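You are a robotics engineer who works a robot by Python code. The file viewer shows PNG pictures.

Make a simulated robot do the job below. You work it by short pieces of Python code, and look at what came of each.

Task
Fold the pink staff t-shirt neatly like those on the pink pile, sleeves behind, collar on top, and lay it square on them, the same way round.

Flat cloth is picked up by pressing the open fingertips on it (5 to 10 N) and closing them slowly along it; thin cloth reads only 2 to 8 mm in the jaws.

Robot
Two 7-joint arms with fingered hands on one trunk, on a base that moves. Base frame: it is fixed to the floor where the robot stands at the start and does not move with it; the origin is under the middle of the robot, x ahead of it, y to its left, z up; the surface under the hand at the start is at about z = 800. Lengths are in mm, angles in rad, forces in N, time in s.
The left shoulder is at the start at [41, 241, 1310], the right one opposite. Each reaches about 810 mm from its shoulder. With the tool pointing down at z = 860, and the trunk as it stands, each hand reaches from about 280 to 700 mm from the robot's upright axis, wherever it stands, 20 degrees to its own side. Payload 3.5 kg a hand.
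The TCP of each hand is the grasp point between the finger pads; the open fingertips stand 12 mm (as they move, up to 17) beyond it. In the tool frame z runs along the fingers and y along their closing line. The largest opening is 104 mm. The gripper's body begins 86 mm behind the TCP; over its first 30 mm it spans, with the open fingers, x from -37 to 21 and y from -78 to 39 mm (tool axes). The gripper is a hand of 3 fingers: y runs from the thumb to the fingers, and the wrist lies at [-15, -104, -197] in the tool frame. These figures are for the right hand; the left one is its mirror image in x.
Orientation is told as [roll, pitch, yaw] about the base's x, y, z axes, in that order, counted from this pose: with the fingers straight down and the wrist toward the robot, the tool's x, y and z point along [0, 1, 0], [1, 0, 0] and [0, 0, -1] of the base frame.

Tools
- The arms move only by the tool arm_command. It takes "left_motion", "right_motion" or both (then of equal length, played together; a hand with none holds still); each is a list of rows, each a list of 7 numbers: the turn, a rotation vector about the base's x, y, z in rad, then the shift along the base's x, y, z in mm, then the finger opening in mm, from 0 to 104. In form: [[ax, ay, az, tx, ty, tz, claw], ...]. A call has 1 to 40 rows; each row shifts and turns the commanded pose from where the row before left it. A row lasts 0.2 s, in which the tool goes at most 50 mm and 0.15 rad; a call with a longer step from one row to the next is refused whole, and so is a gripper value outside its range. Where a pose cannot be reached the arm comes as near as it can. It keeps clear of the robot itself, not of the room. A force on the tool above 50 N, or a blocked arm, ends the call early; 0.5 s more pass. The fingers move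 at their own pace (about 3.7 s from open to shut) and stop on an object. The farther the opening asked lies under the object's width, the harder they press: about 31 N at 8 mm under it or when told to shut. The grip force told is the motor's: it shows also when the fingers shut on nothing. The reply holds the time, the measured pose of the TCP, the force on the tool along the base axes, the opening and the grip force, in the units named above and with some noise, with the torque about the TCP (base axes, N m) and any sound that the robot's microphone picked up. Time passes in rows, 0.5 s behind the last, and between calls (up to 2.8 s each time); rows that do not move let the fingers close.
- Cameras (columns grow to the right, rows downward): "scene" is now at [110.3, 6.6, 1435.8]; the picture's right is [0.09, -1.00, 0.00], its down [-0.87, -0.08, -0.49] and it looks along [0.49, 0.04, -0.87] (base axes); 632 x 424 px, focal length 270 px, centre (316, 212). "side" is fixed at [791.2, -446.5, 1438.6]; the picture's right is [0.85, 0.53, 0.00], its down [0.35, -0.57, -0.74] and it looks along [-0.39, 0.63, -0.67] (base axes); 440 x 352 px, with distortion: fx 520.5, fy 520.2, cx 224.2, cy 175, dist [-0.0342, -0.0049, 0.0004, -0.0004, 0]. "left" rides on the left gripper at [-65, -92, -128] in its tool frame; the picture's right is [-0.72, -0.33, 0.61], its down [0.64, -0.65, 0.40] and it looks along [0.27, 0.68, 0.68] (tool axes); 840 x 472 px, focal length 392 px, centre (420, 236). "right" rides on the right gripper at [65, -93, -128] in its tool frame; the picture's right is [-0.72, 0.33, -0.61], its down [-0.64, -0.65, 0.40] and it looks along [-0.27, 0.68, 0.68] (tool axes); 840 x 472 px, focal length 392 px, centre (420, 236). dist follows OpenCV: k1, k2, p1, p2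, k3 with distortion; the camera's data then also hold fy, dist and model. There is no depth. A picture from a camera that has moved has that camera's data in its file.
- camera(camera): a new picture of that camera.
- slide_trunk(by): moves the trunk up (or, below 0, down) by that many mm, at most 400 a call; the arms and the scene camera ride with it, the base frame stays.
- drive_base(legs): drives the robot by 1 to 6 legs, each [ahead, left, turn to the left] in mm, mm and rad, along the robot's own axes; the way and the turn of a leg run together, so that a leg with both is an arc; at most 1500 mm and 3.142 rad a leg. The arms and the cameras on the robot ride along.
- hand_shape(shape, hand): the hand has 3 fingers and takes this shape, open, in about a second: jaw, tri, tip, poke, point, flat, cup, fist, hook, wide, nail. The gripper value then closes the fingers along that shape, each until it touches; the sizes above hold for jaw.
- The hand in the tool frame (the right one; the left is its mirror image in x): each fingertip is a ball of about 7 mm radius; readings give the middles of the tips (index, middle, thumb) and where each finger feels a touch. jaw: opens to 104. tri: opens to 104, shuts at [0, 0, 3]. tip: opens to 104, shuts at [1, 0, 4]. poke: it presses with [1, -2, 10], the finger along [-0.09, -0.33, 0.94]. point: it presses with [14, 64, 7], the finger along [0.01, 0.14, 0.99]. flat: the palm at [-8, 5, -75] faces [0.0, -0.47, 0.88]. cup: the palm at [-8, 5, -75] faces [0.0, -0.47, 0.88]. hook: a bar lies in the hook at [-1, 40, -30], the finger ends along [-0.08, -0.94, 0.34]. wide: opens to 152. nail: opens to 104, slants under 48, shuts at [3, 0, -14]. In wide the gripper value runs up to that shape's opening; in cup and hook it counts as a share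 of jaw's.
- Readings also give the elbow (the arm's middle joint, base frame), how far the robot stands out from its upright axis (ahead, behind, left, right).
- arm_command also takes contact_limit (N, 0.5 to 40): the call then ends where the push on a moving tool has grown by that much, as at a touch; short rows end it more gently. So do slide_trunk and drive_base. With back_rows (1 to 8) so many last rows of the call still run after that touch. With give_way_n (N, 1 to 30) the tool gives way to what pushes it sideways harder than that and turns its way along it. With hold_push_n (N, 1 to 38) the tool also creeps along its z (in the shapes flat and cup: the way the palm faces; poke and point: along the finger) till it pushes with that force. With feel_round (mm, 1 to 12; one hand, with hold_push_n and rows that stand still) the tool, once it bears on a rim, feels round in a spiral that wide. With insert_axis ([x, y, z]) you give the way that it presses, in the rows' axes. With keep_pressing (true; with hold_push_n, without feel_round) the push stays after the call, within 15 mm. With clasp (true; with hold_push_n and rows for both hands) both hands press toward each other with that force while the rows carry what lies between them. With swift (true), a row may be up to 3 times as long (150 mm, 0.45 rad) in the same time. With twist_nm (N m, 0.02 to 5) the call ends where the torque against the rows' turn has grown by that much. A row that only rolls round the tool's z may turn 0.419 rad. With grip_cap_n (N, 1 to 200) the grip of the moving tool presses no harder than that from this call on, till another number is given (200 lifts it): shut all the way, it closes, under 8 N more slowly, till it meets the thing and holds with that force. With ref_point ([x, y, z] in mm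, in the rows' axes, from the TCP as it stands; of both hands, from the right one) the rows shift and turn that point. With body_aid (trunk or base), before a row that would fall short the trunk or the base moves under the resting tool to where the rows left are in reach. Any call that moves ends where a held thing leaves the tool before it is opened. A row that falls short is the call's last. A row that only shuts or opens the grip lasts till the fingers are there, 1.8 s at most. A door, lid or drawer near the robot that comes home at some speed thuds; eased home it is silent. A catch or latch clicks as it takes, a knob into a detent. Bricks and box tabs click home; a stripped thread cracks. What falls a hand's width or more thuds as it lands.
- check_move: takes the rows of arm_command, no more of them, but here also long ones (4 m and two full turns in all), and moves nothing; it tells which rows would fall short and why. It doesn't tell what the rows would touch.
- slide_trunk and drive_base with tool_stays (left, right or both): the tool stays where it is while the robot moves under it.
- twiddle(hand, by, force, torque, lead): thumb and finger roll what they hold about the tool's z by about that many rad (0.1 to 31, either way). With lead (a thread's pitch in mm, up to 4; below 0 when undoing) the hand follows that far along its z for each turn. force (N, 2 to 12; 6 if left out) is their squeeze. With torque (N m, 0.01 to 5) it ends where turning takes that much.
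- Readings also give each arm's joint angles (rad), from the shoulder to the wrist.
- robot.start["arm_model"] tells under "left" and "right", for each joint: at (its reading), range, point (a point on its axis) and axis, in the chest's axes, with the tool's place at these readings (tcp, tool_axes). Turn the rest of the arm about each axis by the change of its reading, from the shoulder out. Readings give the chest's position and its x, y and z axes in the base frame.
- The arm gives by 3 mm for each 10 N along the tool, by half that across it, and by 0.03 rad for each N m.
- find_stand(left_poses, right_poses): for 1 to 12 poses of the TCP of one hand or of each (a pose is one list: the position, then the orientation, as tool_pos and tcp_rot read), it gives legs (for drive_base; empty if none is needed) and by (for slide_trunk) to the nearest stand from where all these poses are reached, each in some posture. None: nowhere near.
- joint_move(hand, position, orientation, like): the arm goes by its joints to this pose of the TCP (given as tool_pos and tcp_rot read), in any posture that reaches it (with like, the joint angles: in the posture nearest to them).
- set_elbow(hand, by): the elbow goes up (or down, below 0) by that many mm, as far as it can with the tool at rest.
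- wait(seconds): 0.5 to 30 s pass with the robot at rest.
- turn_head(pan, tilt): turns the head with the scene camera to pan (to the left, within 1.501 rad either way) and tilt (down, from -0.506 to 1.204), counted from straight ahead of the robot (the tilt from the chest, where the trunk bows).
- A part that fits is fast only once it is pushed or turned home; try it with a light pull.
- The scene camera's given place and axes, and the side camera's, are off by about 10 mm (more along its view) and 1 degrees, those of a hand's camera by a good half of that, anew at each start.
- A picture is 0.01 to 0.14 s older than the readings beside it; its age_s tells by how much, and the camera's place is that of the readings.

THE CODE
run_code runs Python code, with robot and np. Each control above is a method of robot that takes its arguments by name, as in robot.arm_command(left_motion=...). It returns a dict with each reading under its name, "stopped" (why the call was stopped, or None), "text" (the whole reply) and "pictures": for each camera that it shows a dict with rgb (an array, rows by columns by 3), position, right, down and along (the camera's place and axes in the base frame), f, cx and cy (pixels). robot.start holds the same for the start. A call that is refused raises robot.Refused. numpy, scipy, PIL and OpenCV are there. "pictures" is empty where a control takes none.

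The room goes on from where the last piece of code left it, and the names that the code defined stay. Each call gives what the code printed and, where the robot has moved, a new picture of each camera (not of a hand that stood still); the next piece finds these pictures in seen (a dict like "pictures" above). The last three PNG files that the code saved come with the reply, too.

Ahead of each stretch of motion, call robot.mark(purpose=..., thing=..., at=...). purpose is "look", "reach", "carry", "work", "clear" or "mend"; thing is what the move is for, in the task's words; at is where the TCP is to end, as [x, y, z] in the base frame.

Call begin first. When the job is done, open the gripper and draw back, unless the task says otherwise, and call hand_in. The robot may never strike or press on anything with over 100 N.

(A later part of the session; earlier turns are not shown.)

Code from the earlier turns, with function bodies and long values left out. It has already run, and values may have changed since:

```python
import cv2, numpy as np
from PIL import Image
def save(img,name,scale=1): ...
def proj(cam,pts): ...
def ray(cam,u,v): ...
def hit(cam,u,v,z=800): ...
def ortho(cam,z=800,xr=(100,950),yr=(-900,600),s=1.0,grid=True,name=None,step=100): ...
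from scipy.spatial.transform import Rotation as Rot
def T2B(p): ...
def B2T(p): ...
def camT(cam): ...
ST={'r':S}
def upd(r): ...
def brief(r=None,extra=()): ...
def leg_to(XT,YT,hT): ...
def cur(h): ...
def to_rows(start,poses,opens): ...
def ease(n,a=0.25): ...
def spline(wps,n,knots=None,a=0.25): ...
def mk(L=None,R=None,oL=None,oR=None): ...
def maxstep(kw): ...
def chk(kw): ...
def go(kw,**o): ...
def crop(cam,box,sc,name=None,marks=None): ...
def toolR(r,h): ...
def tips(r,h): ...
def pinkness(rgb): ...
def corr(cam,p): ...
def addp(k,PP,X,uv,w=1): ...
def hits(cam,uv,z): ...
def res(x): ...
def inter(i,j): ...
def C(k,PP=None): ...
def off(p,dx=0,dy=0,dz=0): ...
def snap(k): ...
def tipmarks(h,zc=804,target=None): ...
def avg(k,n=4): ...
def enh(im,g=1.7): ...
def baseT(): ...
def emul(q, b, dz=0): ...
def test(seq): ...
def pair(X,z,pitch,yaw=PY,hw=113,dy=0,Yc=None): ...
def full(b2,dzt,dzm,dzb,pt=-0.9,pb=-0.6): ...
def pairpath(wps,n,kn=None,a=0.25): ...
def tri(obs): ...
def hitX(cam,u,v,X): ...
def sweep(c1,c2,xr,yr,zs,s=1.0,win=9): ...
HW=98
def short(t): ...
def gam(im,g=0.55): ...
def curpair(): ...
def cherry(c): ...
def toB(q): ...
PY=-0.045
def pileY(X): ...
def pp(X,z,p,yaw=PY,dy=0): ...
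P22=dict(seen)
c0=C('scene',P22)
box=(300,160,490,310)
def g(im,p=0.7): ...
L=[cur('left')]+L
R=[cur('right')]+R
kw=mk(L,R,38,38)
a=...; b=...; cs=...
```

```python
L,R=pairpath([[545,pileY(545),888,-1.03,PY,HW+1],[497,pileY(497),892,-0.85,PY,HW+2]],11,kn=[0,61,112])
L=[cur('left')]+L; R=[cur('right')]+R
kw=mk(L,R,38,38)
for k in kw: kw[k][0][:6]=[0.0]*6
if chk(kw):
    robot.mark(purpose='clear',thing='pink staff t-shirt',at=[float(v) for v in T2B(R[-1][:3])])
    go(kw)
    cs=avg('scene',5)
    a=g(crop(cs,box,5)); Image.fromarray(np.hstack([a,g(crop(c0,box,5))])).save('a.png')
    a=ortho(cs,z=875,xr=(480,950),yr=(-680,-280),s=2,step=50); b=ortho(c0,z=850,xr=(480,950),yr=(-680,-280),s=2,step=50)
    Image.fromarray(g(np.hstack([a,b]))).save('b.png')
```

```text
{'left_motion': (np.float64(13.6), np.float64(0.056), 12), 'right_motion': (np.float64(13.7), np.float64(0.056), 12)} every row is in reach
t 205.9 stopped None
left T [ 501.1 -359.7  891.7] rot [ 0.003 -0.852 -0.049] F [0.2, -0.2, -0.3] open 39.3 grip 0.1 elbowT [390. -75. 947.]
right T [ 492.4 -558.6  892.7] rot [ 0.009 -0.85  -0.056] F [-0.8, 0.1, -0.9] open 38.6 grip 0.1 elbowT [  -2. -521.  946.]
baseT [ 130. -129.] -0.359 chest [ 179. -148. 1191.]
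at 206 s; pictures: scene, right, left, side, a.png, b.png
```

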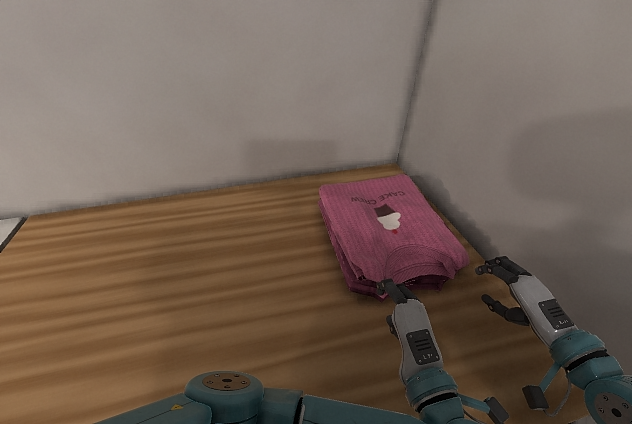

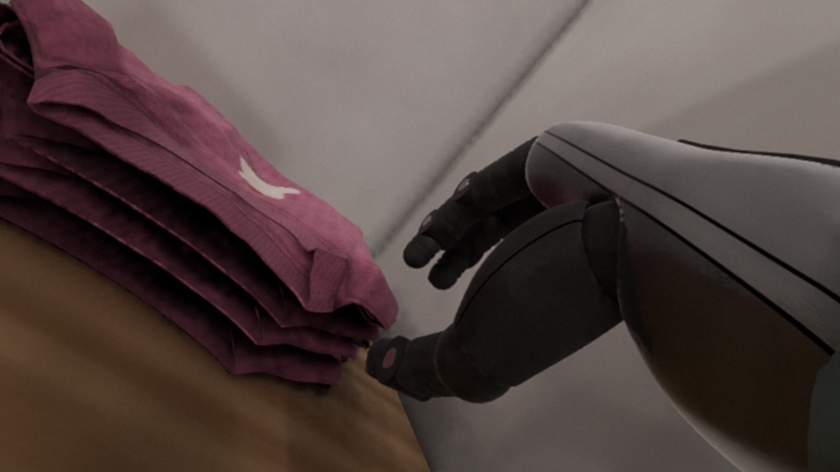

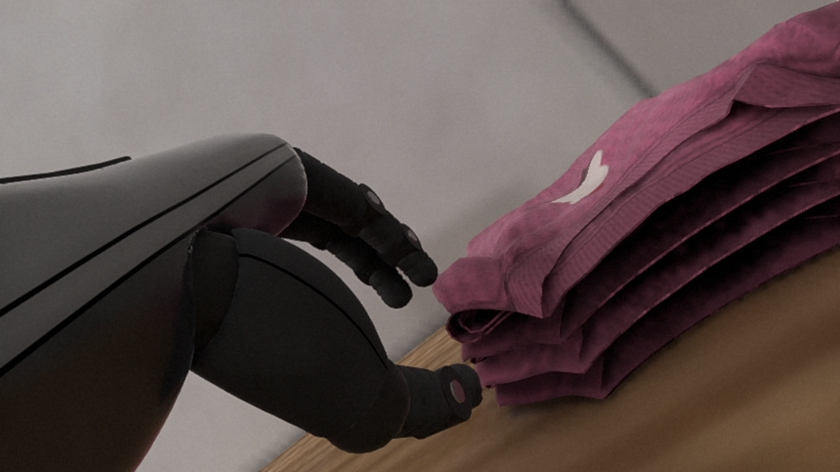

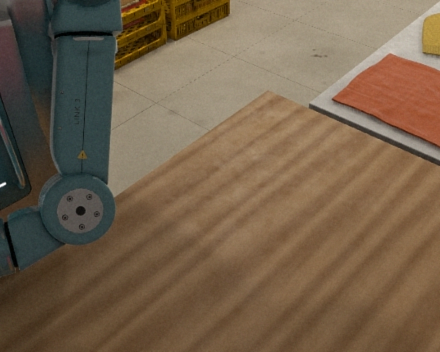

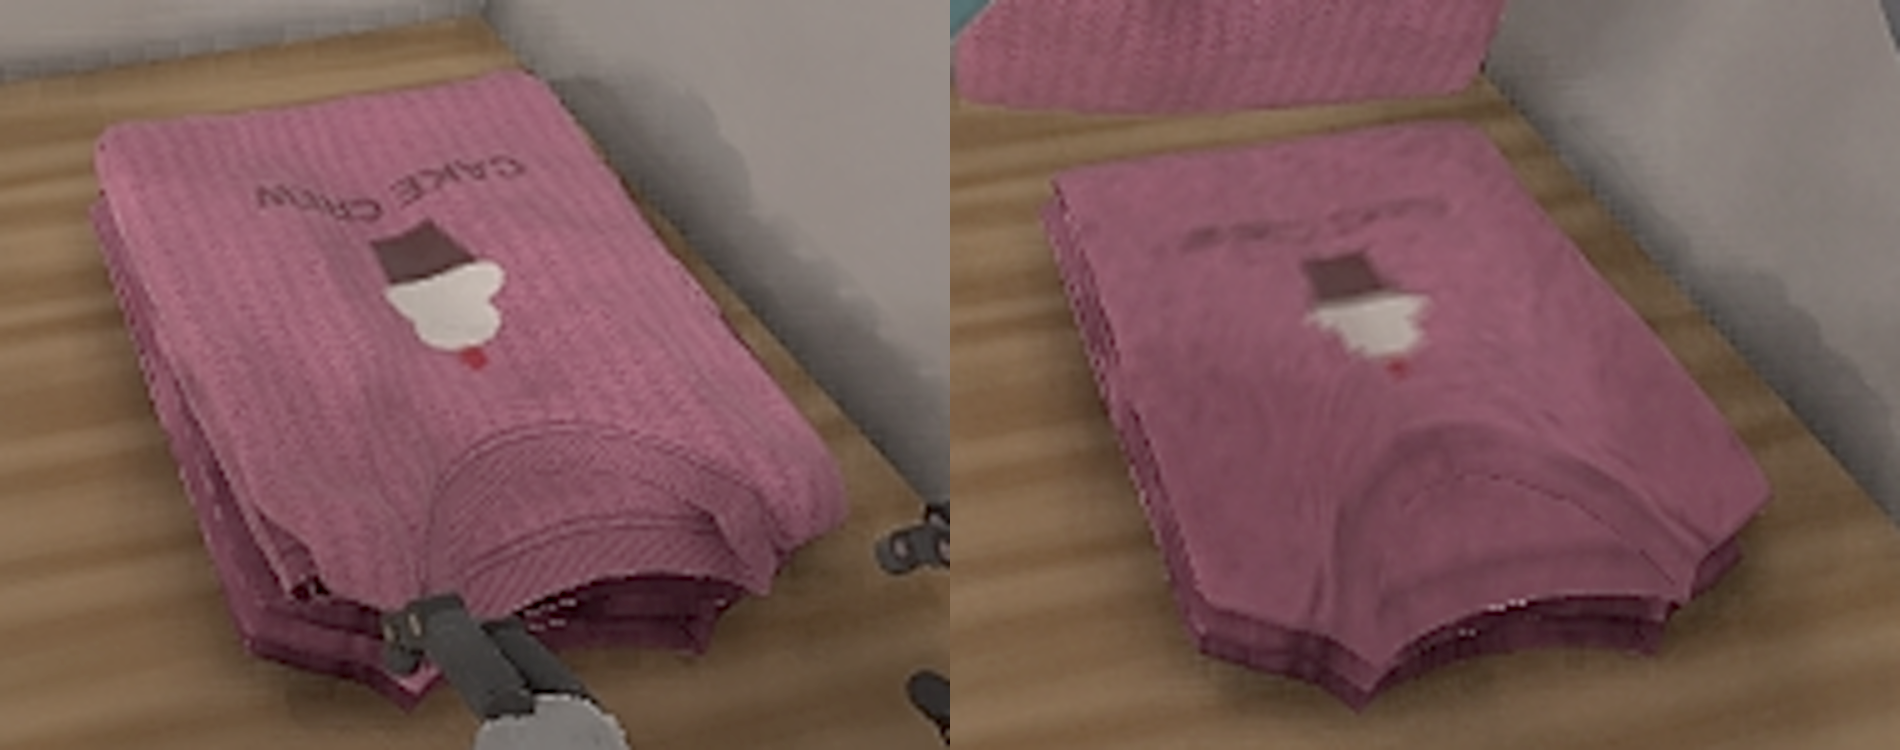

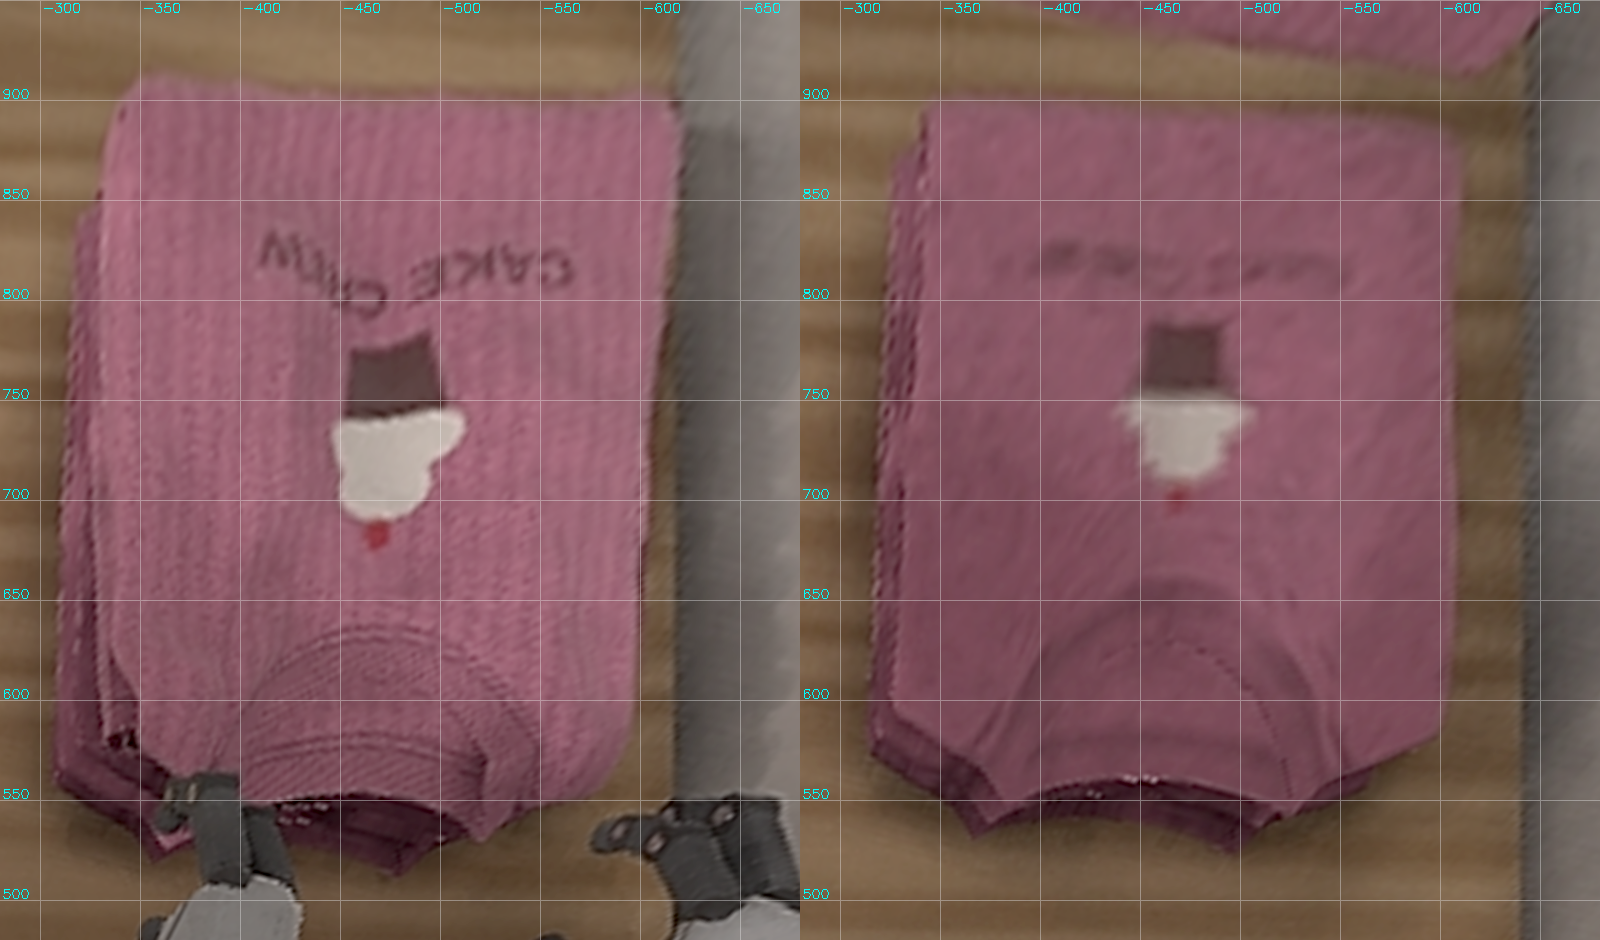

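```python
brief()
cs=avg('scene',4); cl=avg('left',3); cr=avg('right',3)
Image.fromarray(g(crop(cl,(400,0,840,440),2.4),0.6)).save('a.png')
Image.fromarray(g(crop(cr,(0,0,440,440),2.4),0.6)).save('b.png')
Image.fromarray(g(crop(cs,(300,160,490,310),7))).save('c.png')
print(cl['position'],cr['position'])
```

```text
t 205.9 stopped None
left T [ 501.1 -359.7  891.7] rot [ 0.003 -0.852 -0.049] F [0.2, -0.2, -0.3] open 39.3 grip 0.1 elbowT [390. -75. 947.]
right T [ 492.4 -558.6  892.7] rot [ 0.009 -0.85  -0.056] F [-0.8, 0.1, -0.9] open 38.6 grip 0.1 elbowT [  -2. -521.  946.]
baseT [ 130. -129.] -0.359 chest [ 179. -148. 1191.]
[ 350.72859801 -414.996026    910.39748981] [ 334.46681776 -486.59512734  907.04394603]
at 206 s; pictures: a.png, b.png, c.png
```

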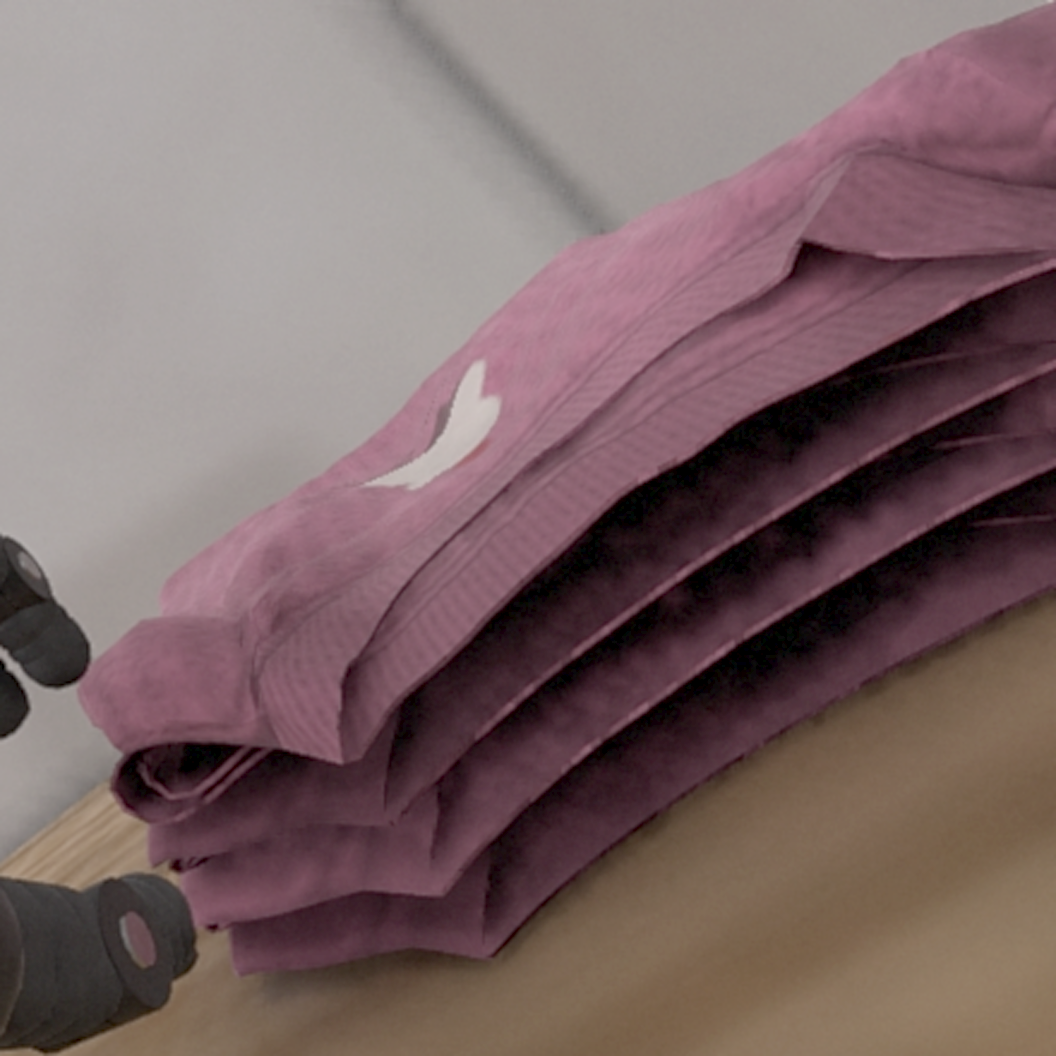

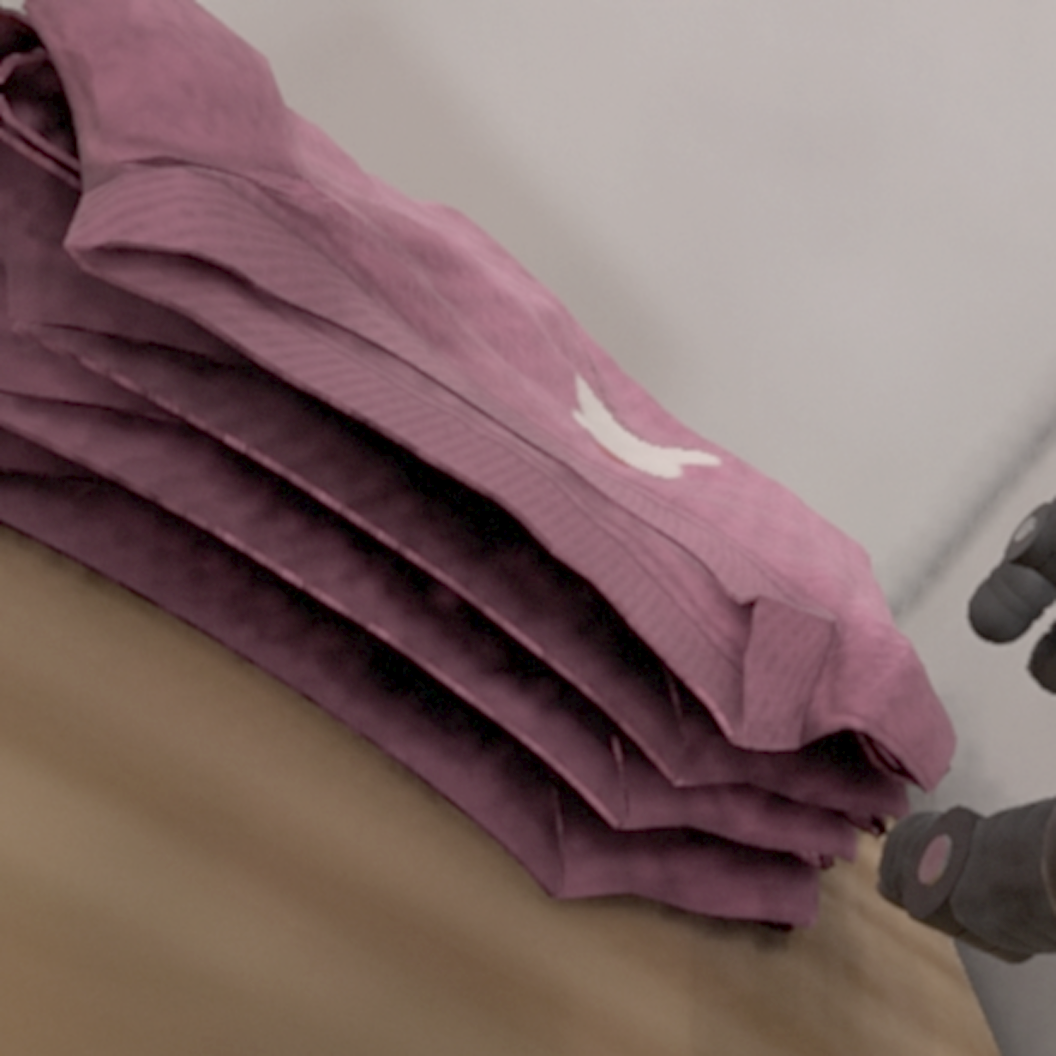

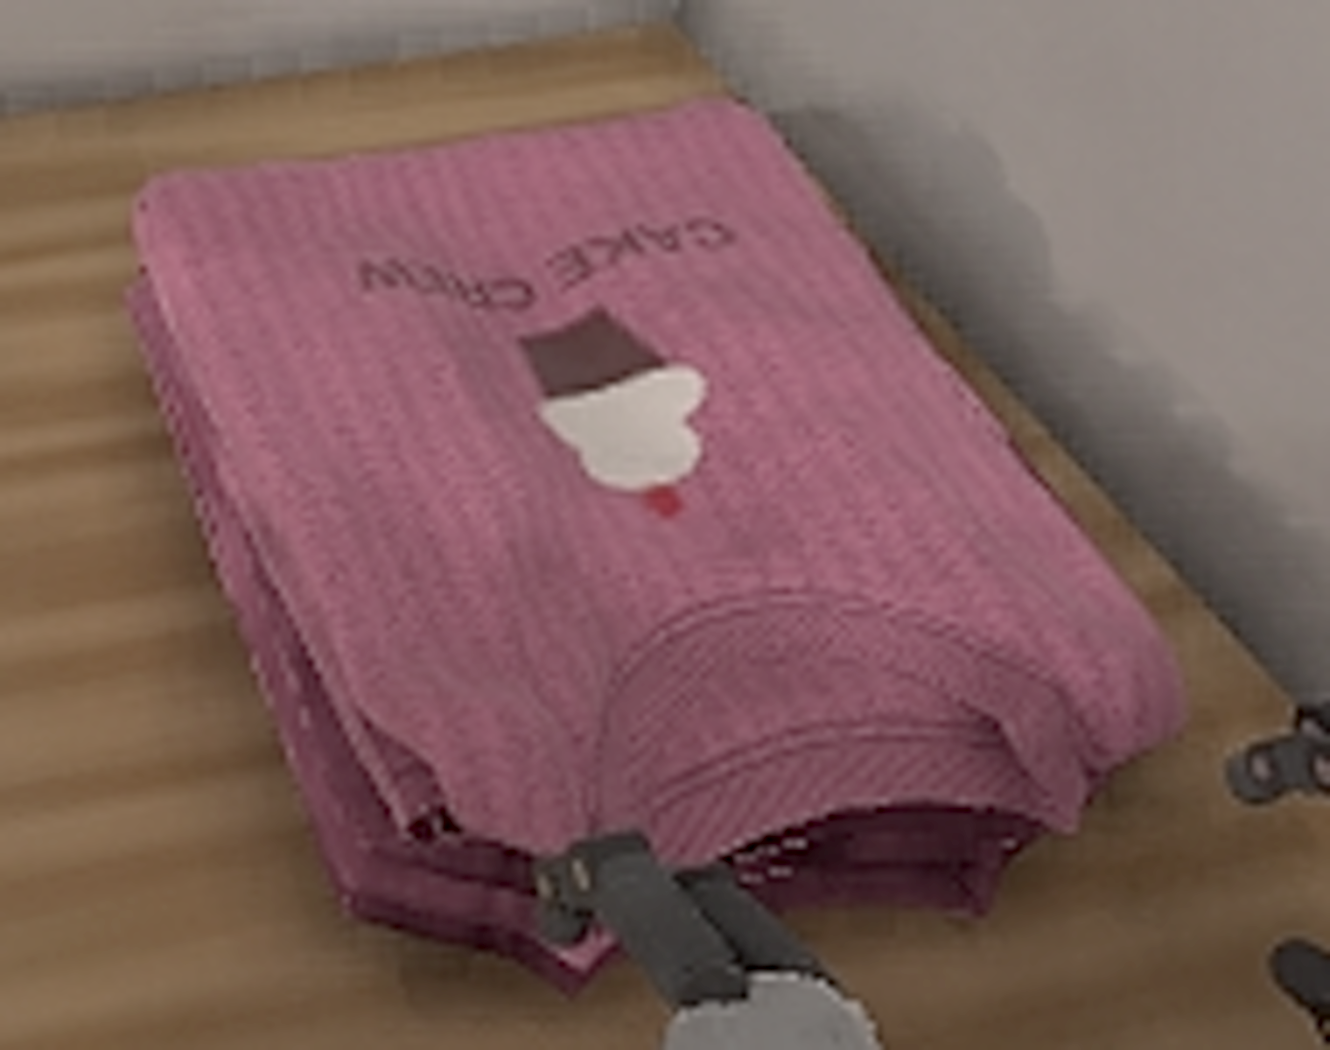

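```python
la=lambda u,v:(cl,(400+u/2.4,v/2.4)); ra=lambda u,v:(cr,(u/2.4,v/2.4)); sa=lambda u,v:(cs,(300+u/7,160+v/7))
np.set_printoptions(suppress=True,precision=1)
print('new left tip',tri([la(342,762),ra(66,245)]),' pile left tip',tri([la(385,820),ra(12,328)]))
print('new right tip',tri([ra(735,745),sa(1072,832)]),' pile right tip',hit(cr,678/2.4,785/2.4,850))
print('icing R',tri([la(480,360),ra(718,462),sa(700,372)]),'icing L',tri([la(365,485),ra(580,376),sa(542,405)]),'cherry',tri([la(472,452),sa(663,502)]))
def onX(o,X):
    c,uv=o; r=ray(c,*uv); return c['position']+r*(X-c['position'][0])/r[0]
for nm,o in [('l1',la(165,590)),('l2',la(300,488)),('l3',la(440,365)),('l4',la(575,240)),('l5',la(750,170)),('l6',la(900,60)),('r1',ra(285,105)),('r2',ra(450,205)),('r3',ra(600,340)),('r4',ra(720,450)),('r5',ra(865,548)),('r6',ra(950,730))]:
    print(nm,[onX(o,X).round(0) for X in (600,750,860)])
print('collar band peak',tri([la(870,148),ra(832,618)]))
print('left shoulder',tri([la(78,690),ra(25,8)]), 'left hem loop',tri([la(112,785),sa(408,835)]))
```

```text
new left tip [ 539.4 -391.2  856.1]  pile left tip [ 551.2 -388.5  836.9]
new right tip [ 541.5 -536.9  851.2]  pile right tip [ 501.9 -523.3  850. ]
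icing R [ 727. -502.  888.] icing L [ 733.  -443.7  879.8] cherry [ 688.1 -472.5  868.4]
l1 [array([ 600., -378.,  902.]), array([ 750., -355.,  897.]), array([ 860., -339.,  893.])]
l2 [array([ 600., -421.,  900.]), array([ 750., -425.,  893.]), array([ 860., -428.,  888.])]
l3 [array([ 600., -465.,  901.]), array([ 750., -496.,  895.]), array([ 860., -518.,  891.])]
l4 [array([ 600., -506.,  903.]), array([ 750., -560.,  898.]), array([ 860., -600.,  895.])]
l5 [array([ 600., -541.,  890.]), array([ 750., -617.,  877.]), array([ 860., -673.,  868.])]
l6 [array([ 600., -576.,  887.]), array([ 750., -673.,  874.]), array([ 860., -744.,  863.])]
r1 [array([ 600., -375.,  895.]), array([ 750., -311.,  889.]), array([ 860., -265.,  884.])]
r2 [array([ 600., -411.,  901.]), array([ 750., -369.,  898.]), array([ 860., -338.,  896.])]
r3 [array([ 600., -455.,  899.]), array([ 750., -437.,  895.]), array([ 860., -424.,  891.])]
r4 [array([ 600., -495.,  897.]), array([ 750., -499.,  891.]), array([ 860., -503.,  886.])]
r5 [array([ 600., -542.,  901.]), array([ 750., -573.,  898.]), array([ 860., -596.,  895.])]
r6 [array([ 600., -598.,  875.]), array([ 750., -661.,  857.]), array([ 860., -707.,  843.])]
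collar band peak [ 563.1 -539.1  882.5]
left shoulder [ 552.8 -357.1  890.5] left hem loop [ 581.9 -335.8  872.2]
at 206 s; pictures: none, as the robot has not moved
```

```python
def Rt(p):  # tool axes in the table frame
    return Rot.from_euler('xyz',p[3:6]).as_matrix()@np.array([[0,1,0],[1,0,0],[0,0,-1]]).T
def palmpose(h,X,z,pitch,hw=96,yaw=PY):
    s=1 if h=='left' else -1
    P=np.array([X-np.sin(yaw)*hw*s,pileY(X)+s*hw*np.cos(yaw),z]); p=np.r_[0,0,0,0,pitch,yaw]
    p[:3]=P-Rt(p)@np.array([8*s,5,-75]); return p
def pts(h,p):
    s=1 if h=='left' else -1
    return {k:(p[:3]+Rt(p)@np.array([-s*v[0],v[1],v[2]])).round(0) for k,v in dict(palm=(-8,5,-75),tip=(0,106,-19),cam=(65,-93,-128),wrist=(-15,-104,-197)).items()}
for h in ('left','right'):
    print(h,pts(h,cur(h))); print(pts(h,palmpose(h,640,868,-0.45))); print(pts(h,palmpose(h,745,885,-0.32)))
seq=[(560,935,-0.62),(630,925,-0.45),(640,900,-0.45),(640,866,-0.45),(690,925,-0.38),(745,915,-0.32),(745,882,-0.32)]
L=[palmpose('left',*q,hw=104) for q in seq]; R=[palmpose('right',*q,hw=104) for q in seq]
chk(mk(L,R,104,104))
```

```text
left {'palm': array([ 448., -349.,  945.]), 'tip': array([ 557., -363.,  984.]), 'cam': array([ 341., -417.,  906.]), 'wrist': array([ 285., -335.,  943.])}
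{'palm': array([ 644., -369.,  868.]), 'tip': array([ 759., -383.,  862.]), 'cam': array([ 530., -437.,  873.]), 'wrist': array([ 494., -356.,  930.])}
{'palm': array([ 749., -374.,  885.]), 'tip': array([ 862., -387.,  864.]), 'cam': array([ 636., -442.,  904.]), 'wrist': array([ 608., -361.,  967.])}
right {'palm': array([ 439., -564.,  946.]), 'tip': array([ 548., -562.,  985.]), 'cam': array([ 338., -486.,  908.]), 'wrist': array([ 275., -563.,  944.])}
{'palm': array([ 636., -561.,  868.]), 'tip': array([ 751., -558.,  862.]), 'cam': array([ 528., -483.,  873.]), 'wrist': array([ 484., -561.,  930.])}
{'palm': array([ 741., -566.,  885.]), 'tip': array([ 854., -563.,  864.]), 'cam': array([ 634., -488.,  904.]), 'wrist': array([ 599., -566.,  967.])}
{'left_motion': (np.float64(105.0), np.float64(0.232), 7), 'right_motion': (np.float64(105.1), np.float64(0.23), 7)} every row is in reach
at 206 s; pictures: scene, side
```

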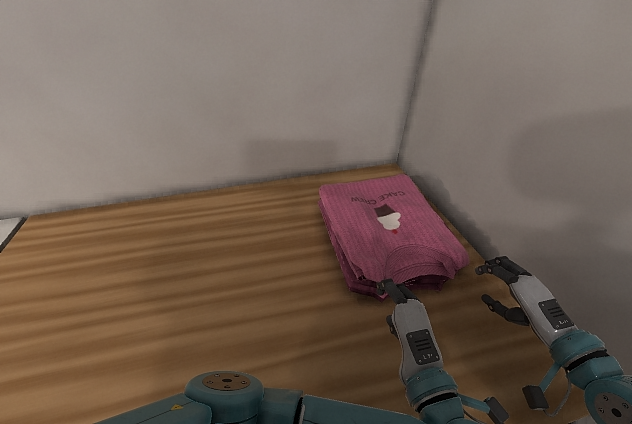

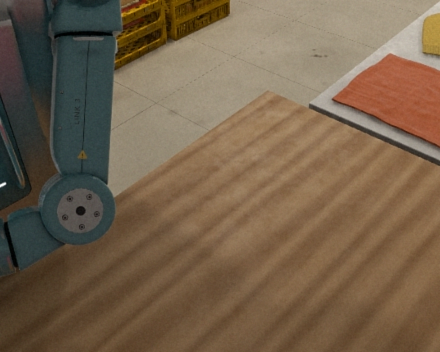

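```python
robot.mark(purpose='reach',thing='pink staff t-shirt',at=[float(v) for v in T2B(palmpose('right',635,925,-0.45,hw=106)[:3])])
try:
    r=robot.hand_shape(shape='flat',hand='both')
except robot.Refused as e:
    print('refused',e)
    r=robot.hand_shape(shape='flat',hand='left'); r=robot.hand_shape(shape='flat',hand='right')
upd(r); brief(); print(r['text'])
```

```text
refused no such shape or hand
t 207.7 stopped None
left T [ 501.3 -359.7  891.9] rot [ 0.  -0.9 -0. ] F [0.6, -0.1, -0.4] open 0.0 grip 0.1 elbowT [390. -75. 947.]
right T [ 492.  -558.8  892.6] rot [ 0.  -0.8 -0.1] F [-0.9, 0.2, -0.9] open 96.0 grip 0.0 elbowT [  -2. -521.  947.]
baseT [ 130. -129.] -0.359 chest [ 178. -148. 1192.]
t: 207.7
left_tool_pos: [442.8, -429.7, 891.9]
left_tcp_rot: [0.004, -0.854, -0.197]
left_contact_force: [0.6, -0.1, -0.4]
left_wrist_torque: [0.05, 0.0, -0.05]
left_opening: 0.0
left_gripper_force: 0.1
left_shape: flat
left_fingertips: [[-12.2, 95.9, -24.5], [10.7, 103.8, -15.9], [-40.1, 57.0, -48.0]]
left_joint angles: [0.71, -0.239, -1.606, 1.438, -0.942, -1.97, 1.522]
left_elbow: [375.0, -132.0, 947.0]
right_tool_pos: [404.2, -625.2, 892.6]
right_tcp_rot: [0.009, -0.85, -0.204]
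right_contact_force: [-0.9, 0.2, -0.9]
right_wrist_torque: [-0.02, -0.18, -0.06]
right_opening: 96.0
right_gripper_force: 0.0
right_shape: flat
right_fingertips: [[10.8, 91.3, -20.3], [-11.3, 102.2, -16.8], [44.7, 53.4, -46.2]]
right_joint angles: [-0.218, 0.607, 0.026, 2.073, 0.871, -0.157, -0.29]
right_elbow: [-79.0, -515.0, 947.0]
trunk travel left (down, up): [-286.0, 468.0]
robot x, y, heading: [109.5, -146.8, -0.507]
stands out: [550.0, 240.0, 300.0, 480.0]
chest position: [154.7, -172.4, 1191.5]
chest axes: [[0.8678, -0.477, -0.1392], [0.4817, 0.8764, 0.0], [0.122, -0.0671, 0.9903]]
head pan, tilt: [0.098, 0.723]
at 208 s; pictures: scene, right, left, side
```

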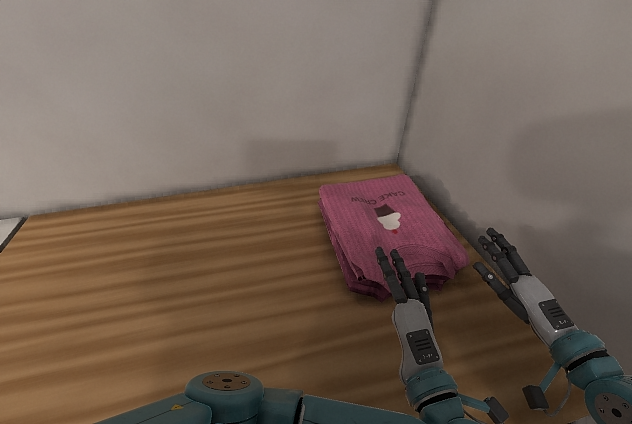

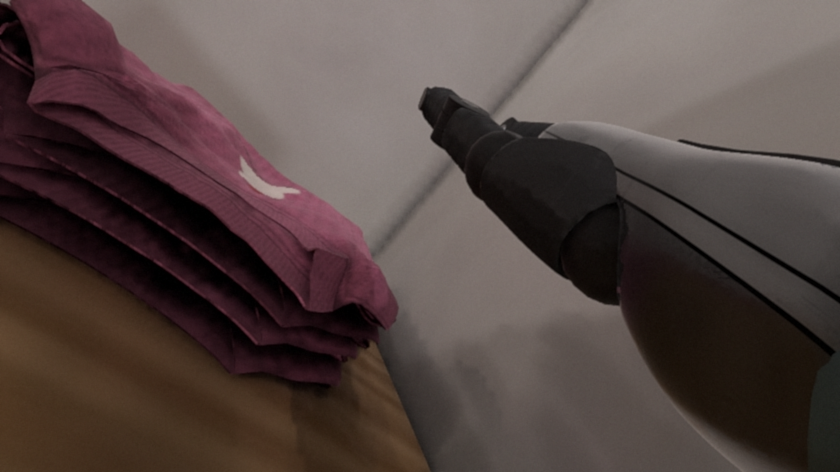

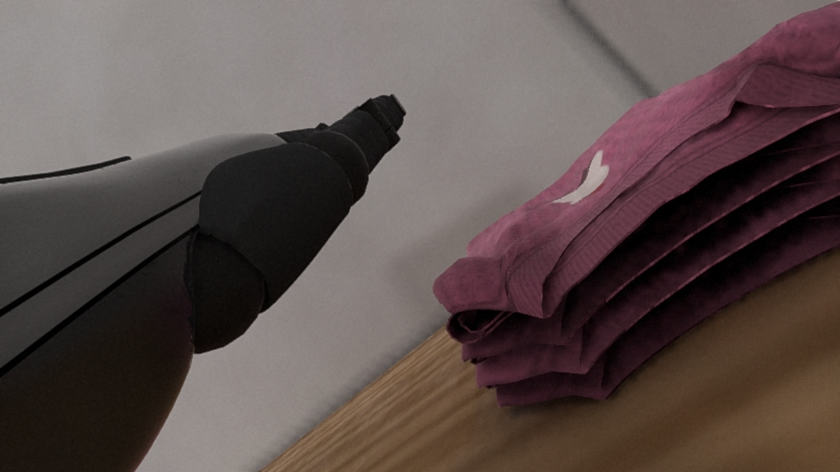

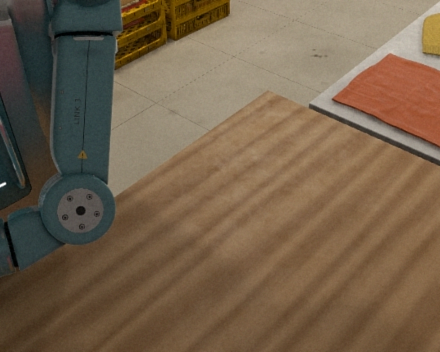

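```python
np.set_printoptions(suppress=True,precision=3)
c=C('right'); p=cur('right'); Rm=Rt(p)
n_=np.array([0,-0.47,0.88]); a_=np.array([0,0.88,0.47]); pp=np.array([-8,5,-75])
o=Rm.T@(c['position']-p[:3])
for uv in [(432,138),(470,190),(520,240),(570,285),(610,303),(630,335),(670,400),(720,450),(745,470)]:
    d=Rm.T@ray(c,*uv); out=[]
    for x in (-5,10,25,40):
        q=o+d*(x-o[0])/d[0]; out.append((int((q-pp)@a_),int((q-pp)@n_)))
    print(uv,out)
```

```text
(432, 138) [(372, 42), (266, 33), (161, 23), (55, 14)]
(470, 190) [(108, 25), (59, 19), (11, 13), (-36, 8)]
(520, 240) [(18, 15), (-10, 11), (-39, 8), (-68, 4)]
(570, 285) [(-20, 9), (-41, 7), (-61, 5), (-82, 2)]
(610, 303) [(-35, 4), (-52, 3), (-70, 2), (-87, 0)]
(630, 335) [(-46, 5), (-61, 4), (-76, 2), (-91, 1)]
(670, 400) [(-63, 7), (-74, 5), (-85, 3), (-97, 1)]
(720, 450) [(-74, 5), (-83, 4), (-91, 2), (-100, 1)]
(745, 470) [(-77, 4), (-85, 3), (-93, 2), (-101, 1)]
at 208 s; pictures: none, as the robot has not moved
```

```python
def palmpath(start,wps,n,kn=None,hw=106):
    out={}
    for h in ('left','right'):
        s=1 if h=='left' else -1
        p0=cur(h); q0=np.r_[p0[:3]+Rt(p0)@np.array([8*s,5,-75]),p0[3:]]
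        W=[q0]
        for X,z,pt in wps:
            p=palmpose(h,X,z,pt,hw=hw); W.append(np.r_[p[:3]+Rt(p)@np.array([8*s,5,-75]),p[3:]])
        Q=spline(W,n,knots=kn)
        out[h]=[np.r_[q[:3]-Rt(q)@np.array([8*s,5,-75]),q[3:]] for q in Q]
    return out['left'],out['right']
cs_before=cs
L,R=palmpath(None,[(560,945,-0.6),(628,930,-0.47),(632,912,-0.47),(632,892,-0.47)],14,kn=[0,4,7.5,9.3,12])
kw=mk(L,R,104,104)
if chk(kw):
    robot.mark(purpose='reach',thing='pink staff t-shirt',at=[float(v) for v in T2B(R[-1][:3])])
    r=go(kw)
    if r['stopped'] is None and ST['r'] and B2T(r['right_elbow'])[1]>-600:
        robot.mark(purpose='work',thing='pink staff t-shirt',at=[float(v) for v in T2B(R[-1][:3]+[0,0,-15])])
        z=[[0,0,0,0,0,0,104]]*8
        r=go(dict(left_motion=z,right_motion=z),hold_push_n=8)
        print(r['text'])
        for h in ('left','right'): print(h,pts(h,cur(h)))
```

```text
{'left_motion': (np.float64(28.6), np.float64(0.071), 14), 'right_motion': (np.float64(28.7), np.float64(0.07), 14)} every row is in reach
t 211.3 stopped None
left T [ 665.7 -367.8  822.9] rot [ 0.002 -0.473 -0.042] F [-0.3, 0.0, 0.3] open 0.0 grip 0.1 elbowT [ 481.  -72. 1013.]
right T [ 657.  -563.9  822.7] rot [-0.002 -0.477 -0.039] F [0.4, -0.3, -0.2] open 0.0 grip 0.1 elbowT [ 203. -501.  926.]
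baseT [ 130. -129.] -0.359 chest [ 178. -148. 1192.]
t 213.6 stopped None
left T [ 664.6 -367.9  805.2] rot [ 0.003 -0.466 -0.042] F [-0.1, -0.6, 2.2] open 96.0 grip 0.0 elbowT [ 473.  -76. 1007.]
right T [ 657.  -564.4  804.3] rot [ 0.    -0.484 -0.042] F [-0.1, 0.3, 2.6] open 0.0 grip 0.0 elbowT [ 202. -501.  926.]
baseT [ 130. -129.] -0.359 chest [ 178. -147. 1192.]
t: 213.6
left_tool_pos: [603.1, -461.9, 805.2]
left_tcp_rot: [0.003, -0.466, -0.19]
left_contact_force: [-0.1, -0.6, 2.2]
left_mean force: [-0.08, -0.15, 1.53]
left_wrist_torque: [0.05, 0.03, 0.08]
left_opening: 96.0
left_gripper_force: 0.0
left_shape: flat
left_fingertips: [[-10.9, 96.3, -25.1], [10.2, 110.6, -25.2], [-40.5, 56.8, -48.1]]
left_joint angles: [1.042, -0.141, -1.538, 1.063, -0.195, -1.487, 1.751]
left_elbow: [457.0, -145.0, 1007.0]
right_tool_pos: [566.6, -655.1, 804.3]
right_tcp_rot: [0.0, -0.484, -0.19]
right_contact_force: [-0.1, 0.3, 2.6]
right_mean force: [-0.31, 0.11, 1.74]
right_wrist_torque: [0.01, -0.2, -0.05]
right_opening: 0.0
right_gripper_force: 0.0
right_shape: flat
right_fingertips: [[12.3, 97.3, -25.3], [-9.8, 106.0, -23.3], [40.0, 56.8, -46.5]]
right_joint angles: [0.485, 0.293, -0.194, 1.389, 0.646, -0.585, -0.335]
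right_elbow: [126.0, -525.0, 926.0]
left joints allow a turn about the tool's z of: [1.571, -0.349]
right joints allow a turn about the tool's z of: [0.524, -1.571]
trunk travel left (down, up): [-286.0, 468.0]
robot x, y, heading: [109.5, -146.8, -0.507]
stands out: [740.0, 240.0, 300.0, 380.0]
chest position: [154.3, -172.0, 1191.9]
chest axes: [[0.8679, -0.477, -0.1386], [0.4817, 0.8764, -0.0001], [0.1215, -0.0667, 0.9903]]
head pan, tilt: [0.098, 0.723]
left {'palm': array([ 636., -359.,  874.]), 'tip': array([ 751., -372.,  870.]), 'cam': array([ 521., -427.,  878.]), 'wrist': array([ 484., -346.,  935.])}
right {'palm': array([ 626., -571.,  873.]), 'tip': array([ 742., -568.,  870.]), 'cam': array([ 518., -493.,  874.]), 'wrist': array([ 473., -572.,  930.])}
at 214 s; pictures: scene, right, left, side
```

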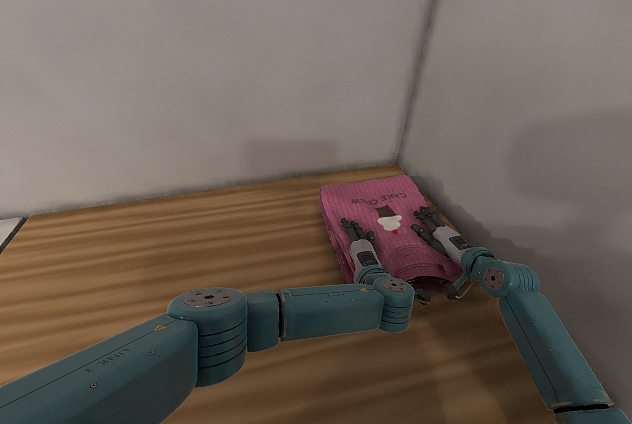

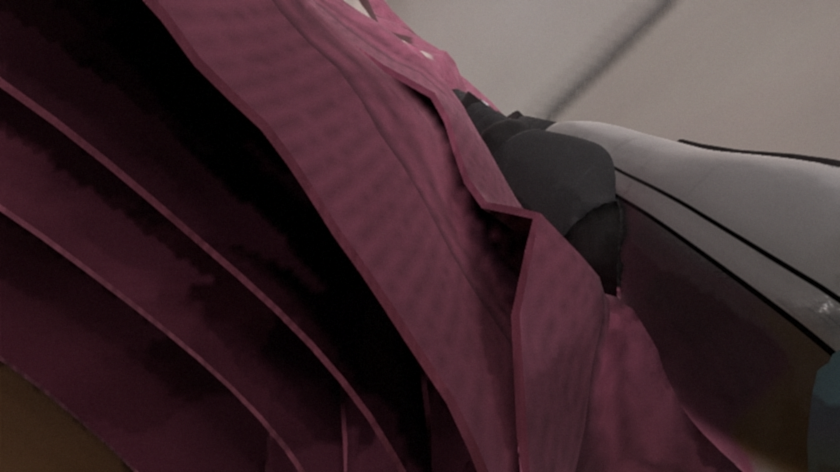

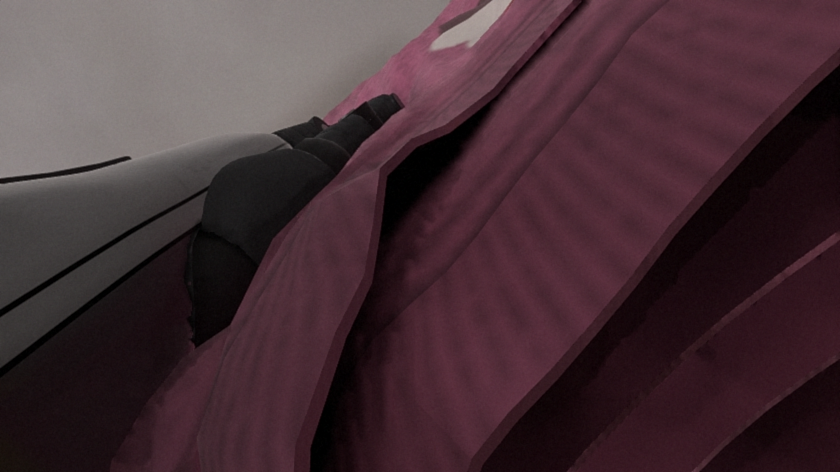

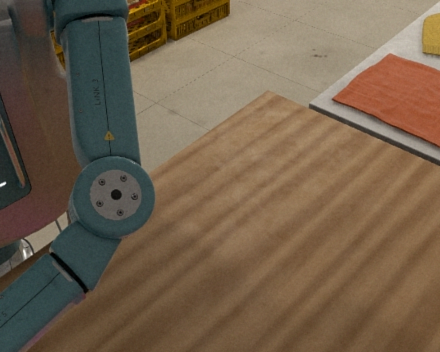

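```python
L,R=palmpath(None,[(632,905,-0.47),(645,932,-0.44),(705,942,-0.37),(745,935,-0.33)],11,kn=[0,3,5,8,10.5])
kw=mk(L,R,104,104)
if chk(kw):
    robot.mark(purpose='reach',thing='pink staff t-shirt',at=[float(v) for v in T2B(R[-1][:3])])
    r=go(kw)
    cs=avg('scene',4)
    Image.fromarray(np.hstack([g(crop(cs,box,5)),g(crop(cs_before,box,5))])).save('a.png')
    for h in ('left','right'): print(h,pts(h,cur(h)))
```

```text
{'left_motion': (np.float64(26.7), np.float64(0.032), 11), 'right_motion': (np.float64(26.7), np.float64(0.032), 11)} every row is in reach
t 219.7 stopped None
left T [ 769.7 -373.3  862.3] rot [ 0.002 -0.332 -0.046] F [-0.7, 0.2, -0.2] open 0.0 grip 0.0 elbowT [ 505.  -98. 1075.]
right T [ 760.3 -568.7  860.8] rot [ 0.002 -0.321 -0.044] F [-0.4, 0.2, 0.3] open 0.0 grip 0.0 elbowT [ 328. -503. 1014.]
baseT [ 130. -129.] -0.359 chest [ 178. -148. 1192.]
left {'palm': array([ 750., -365.,  935.]), 'tip': array([ 864., -378.,  915.]), 'cam': array([ 637., -433.,  953.]), 'wrist': array([ 608., -351., 1015.])}
right {'palm': array([ 741., -576.,  934.]), 'tip': array([ 855., -573.,  912.]), 'cam': array([ 635., -498.,  953.]), 'wrist': array([ 599., -577., 1015.])}
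at 220 s; pictures: scene, right, left, side, a.png
```

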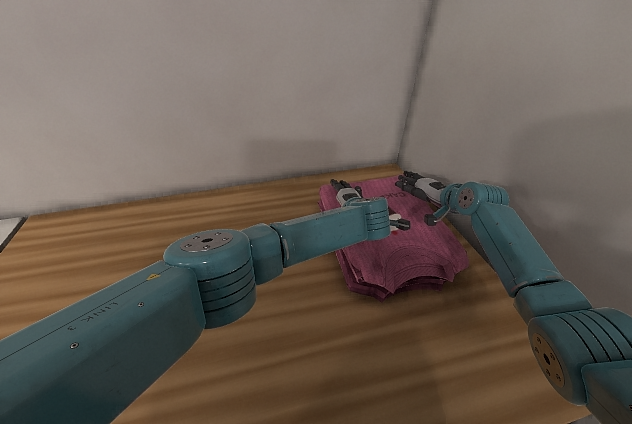

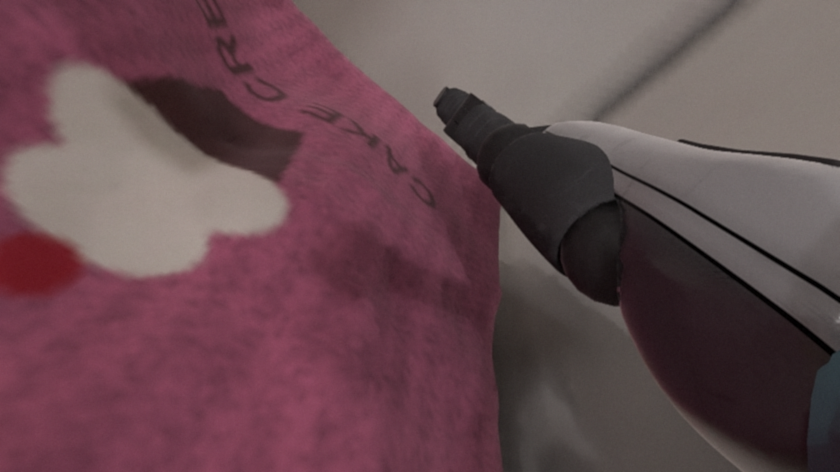

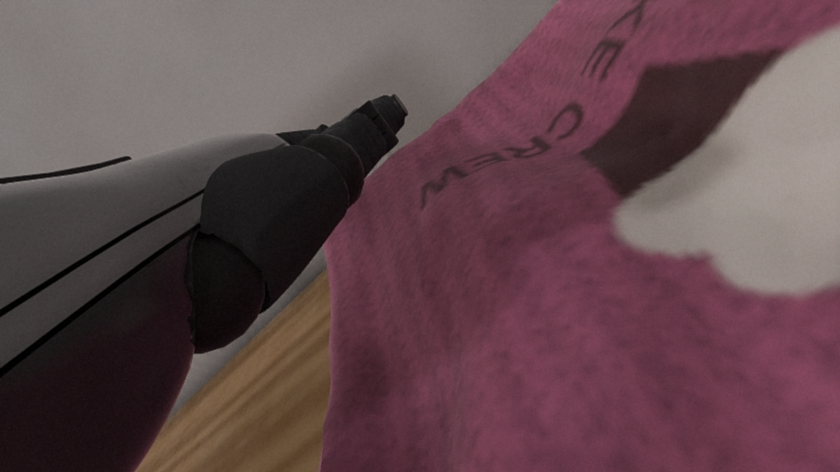

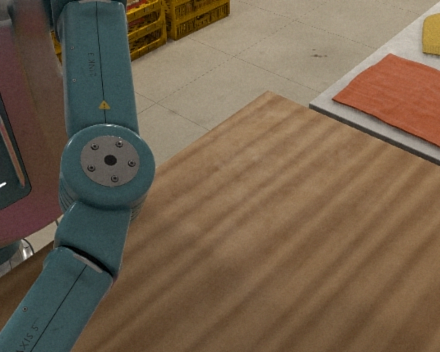

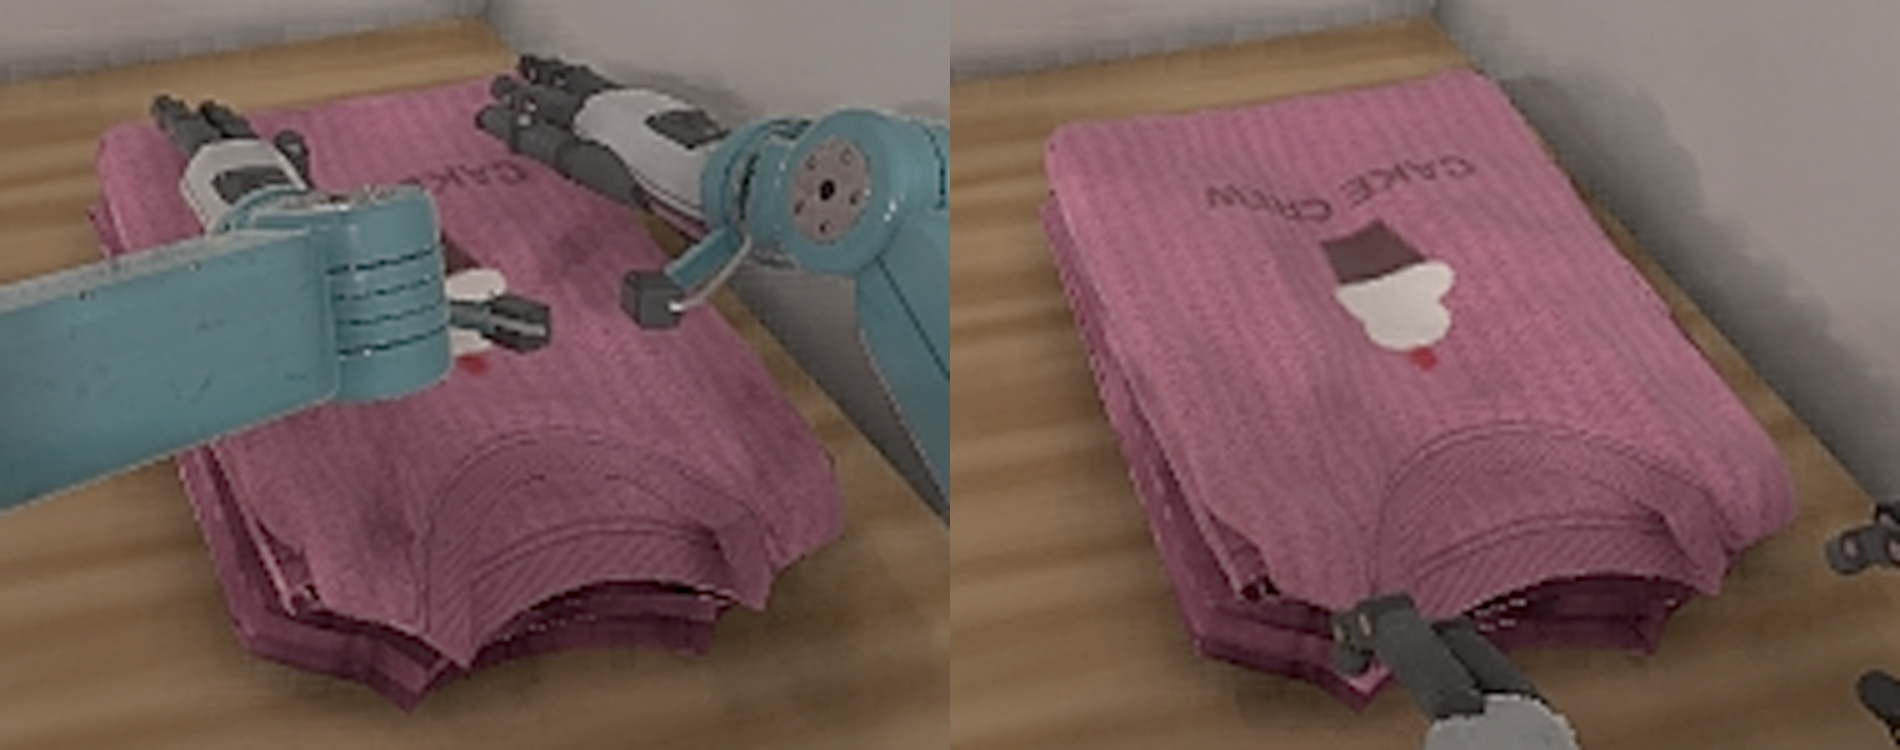

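```python
L,R=palmpath(None,[(755,915,-0.36),(756,876,-0.37)],9,kn=[0,3,9])
kw=mk(L,R,104,104)
if chk(kw):
    robot.mark(purpose='work',thing='pink staff t-shirt',at=[float(v) for v in T2B(R[-1][:3])])
    r=go(kw,contact_limit=8)
    for h in ('left','right'): print(h,pts(h,cur(h)),r[h+'_fingertips'])
    cs=avg('scene',3)
    Image.fromarray(np.hstack([g(crop(cs,box,5)),g(crop(cs_before,box,5))])).save('a.png')
```

```text
{'left_motion': (np.float64(9.8), np.float64(0.012), 9), 'right_motion': (np.float64(9.4), np.float64(0.017), 9)} left hand would fall short: row 8 (row 8: joint 2 at its end (1 is at the shoulder); short by 7.0 mm and 0.0 rad; the last pose is in reach with the trunk moved by -100.0 mm; with body_aid the robot looks for a place from which the rows are in reach)
at 220 s; pictures: scene, side
```

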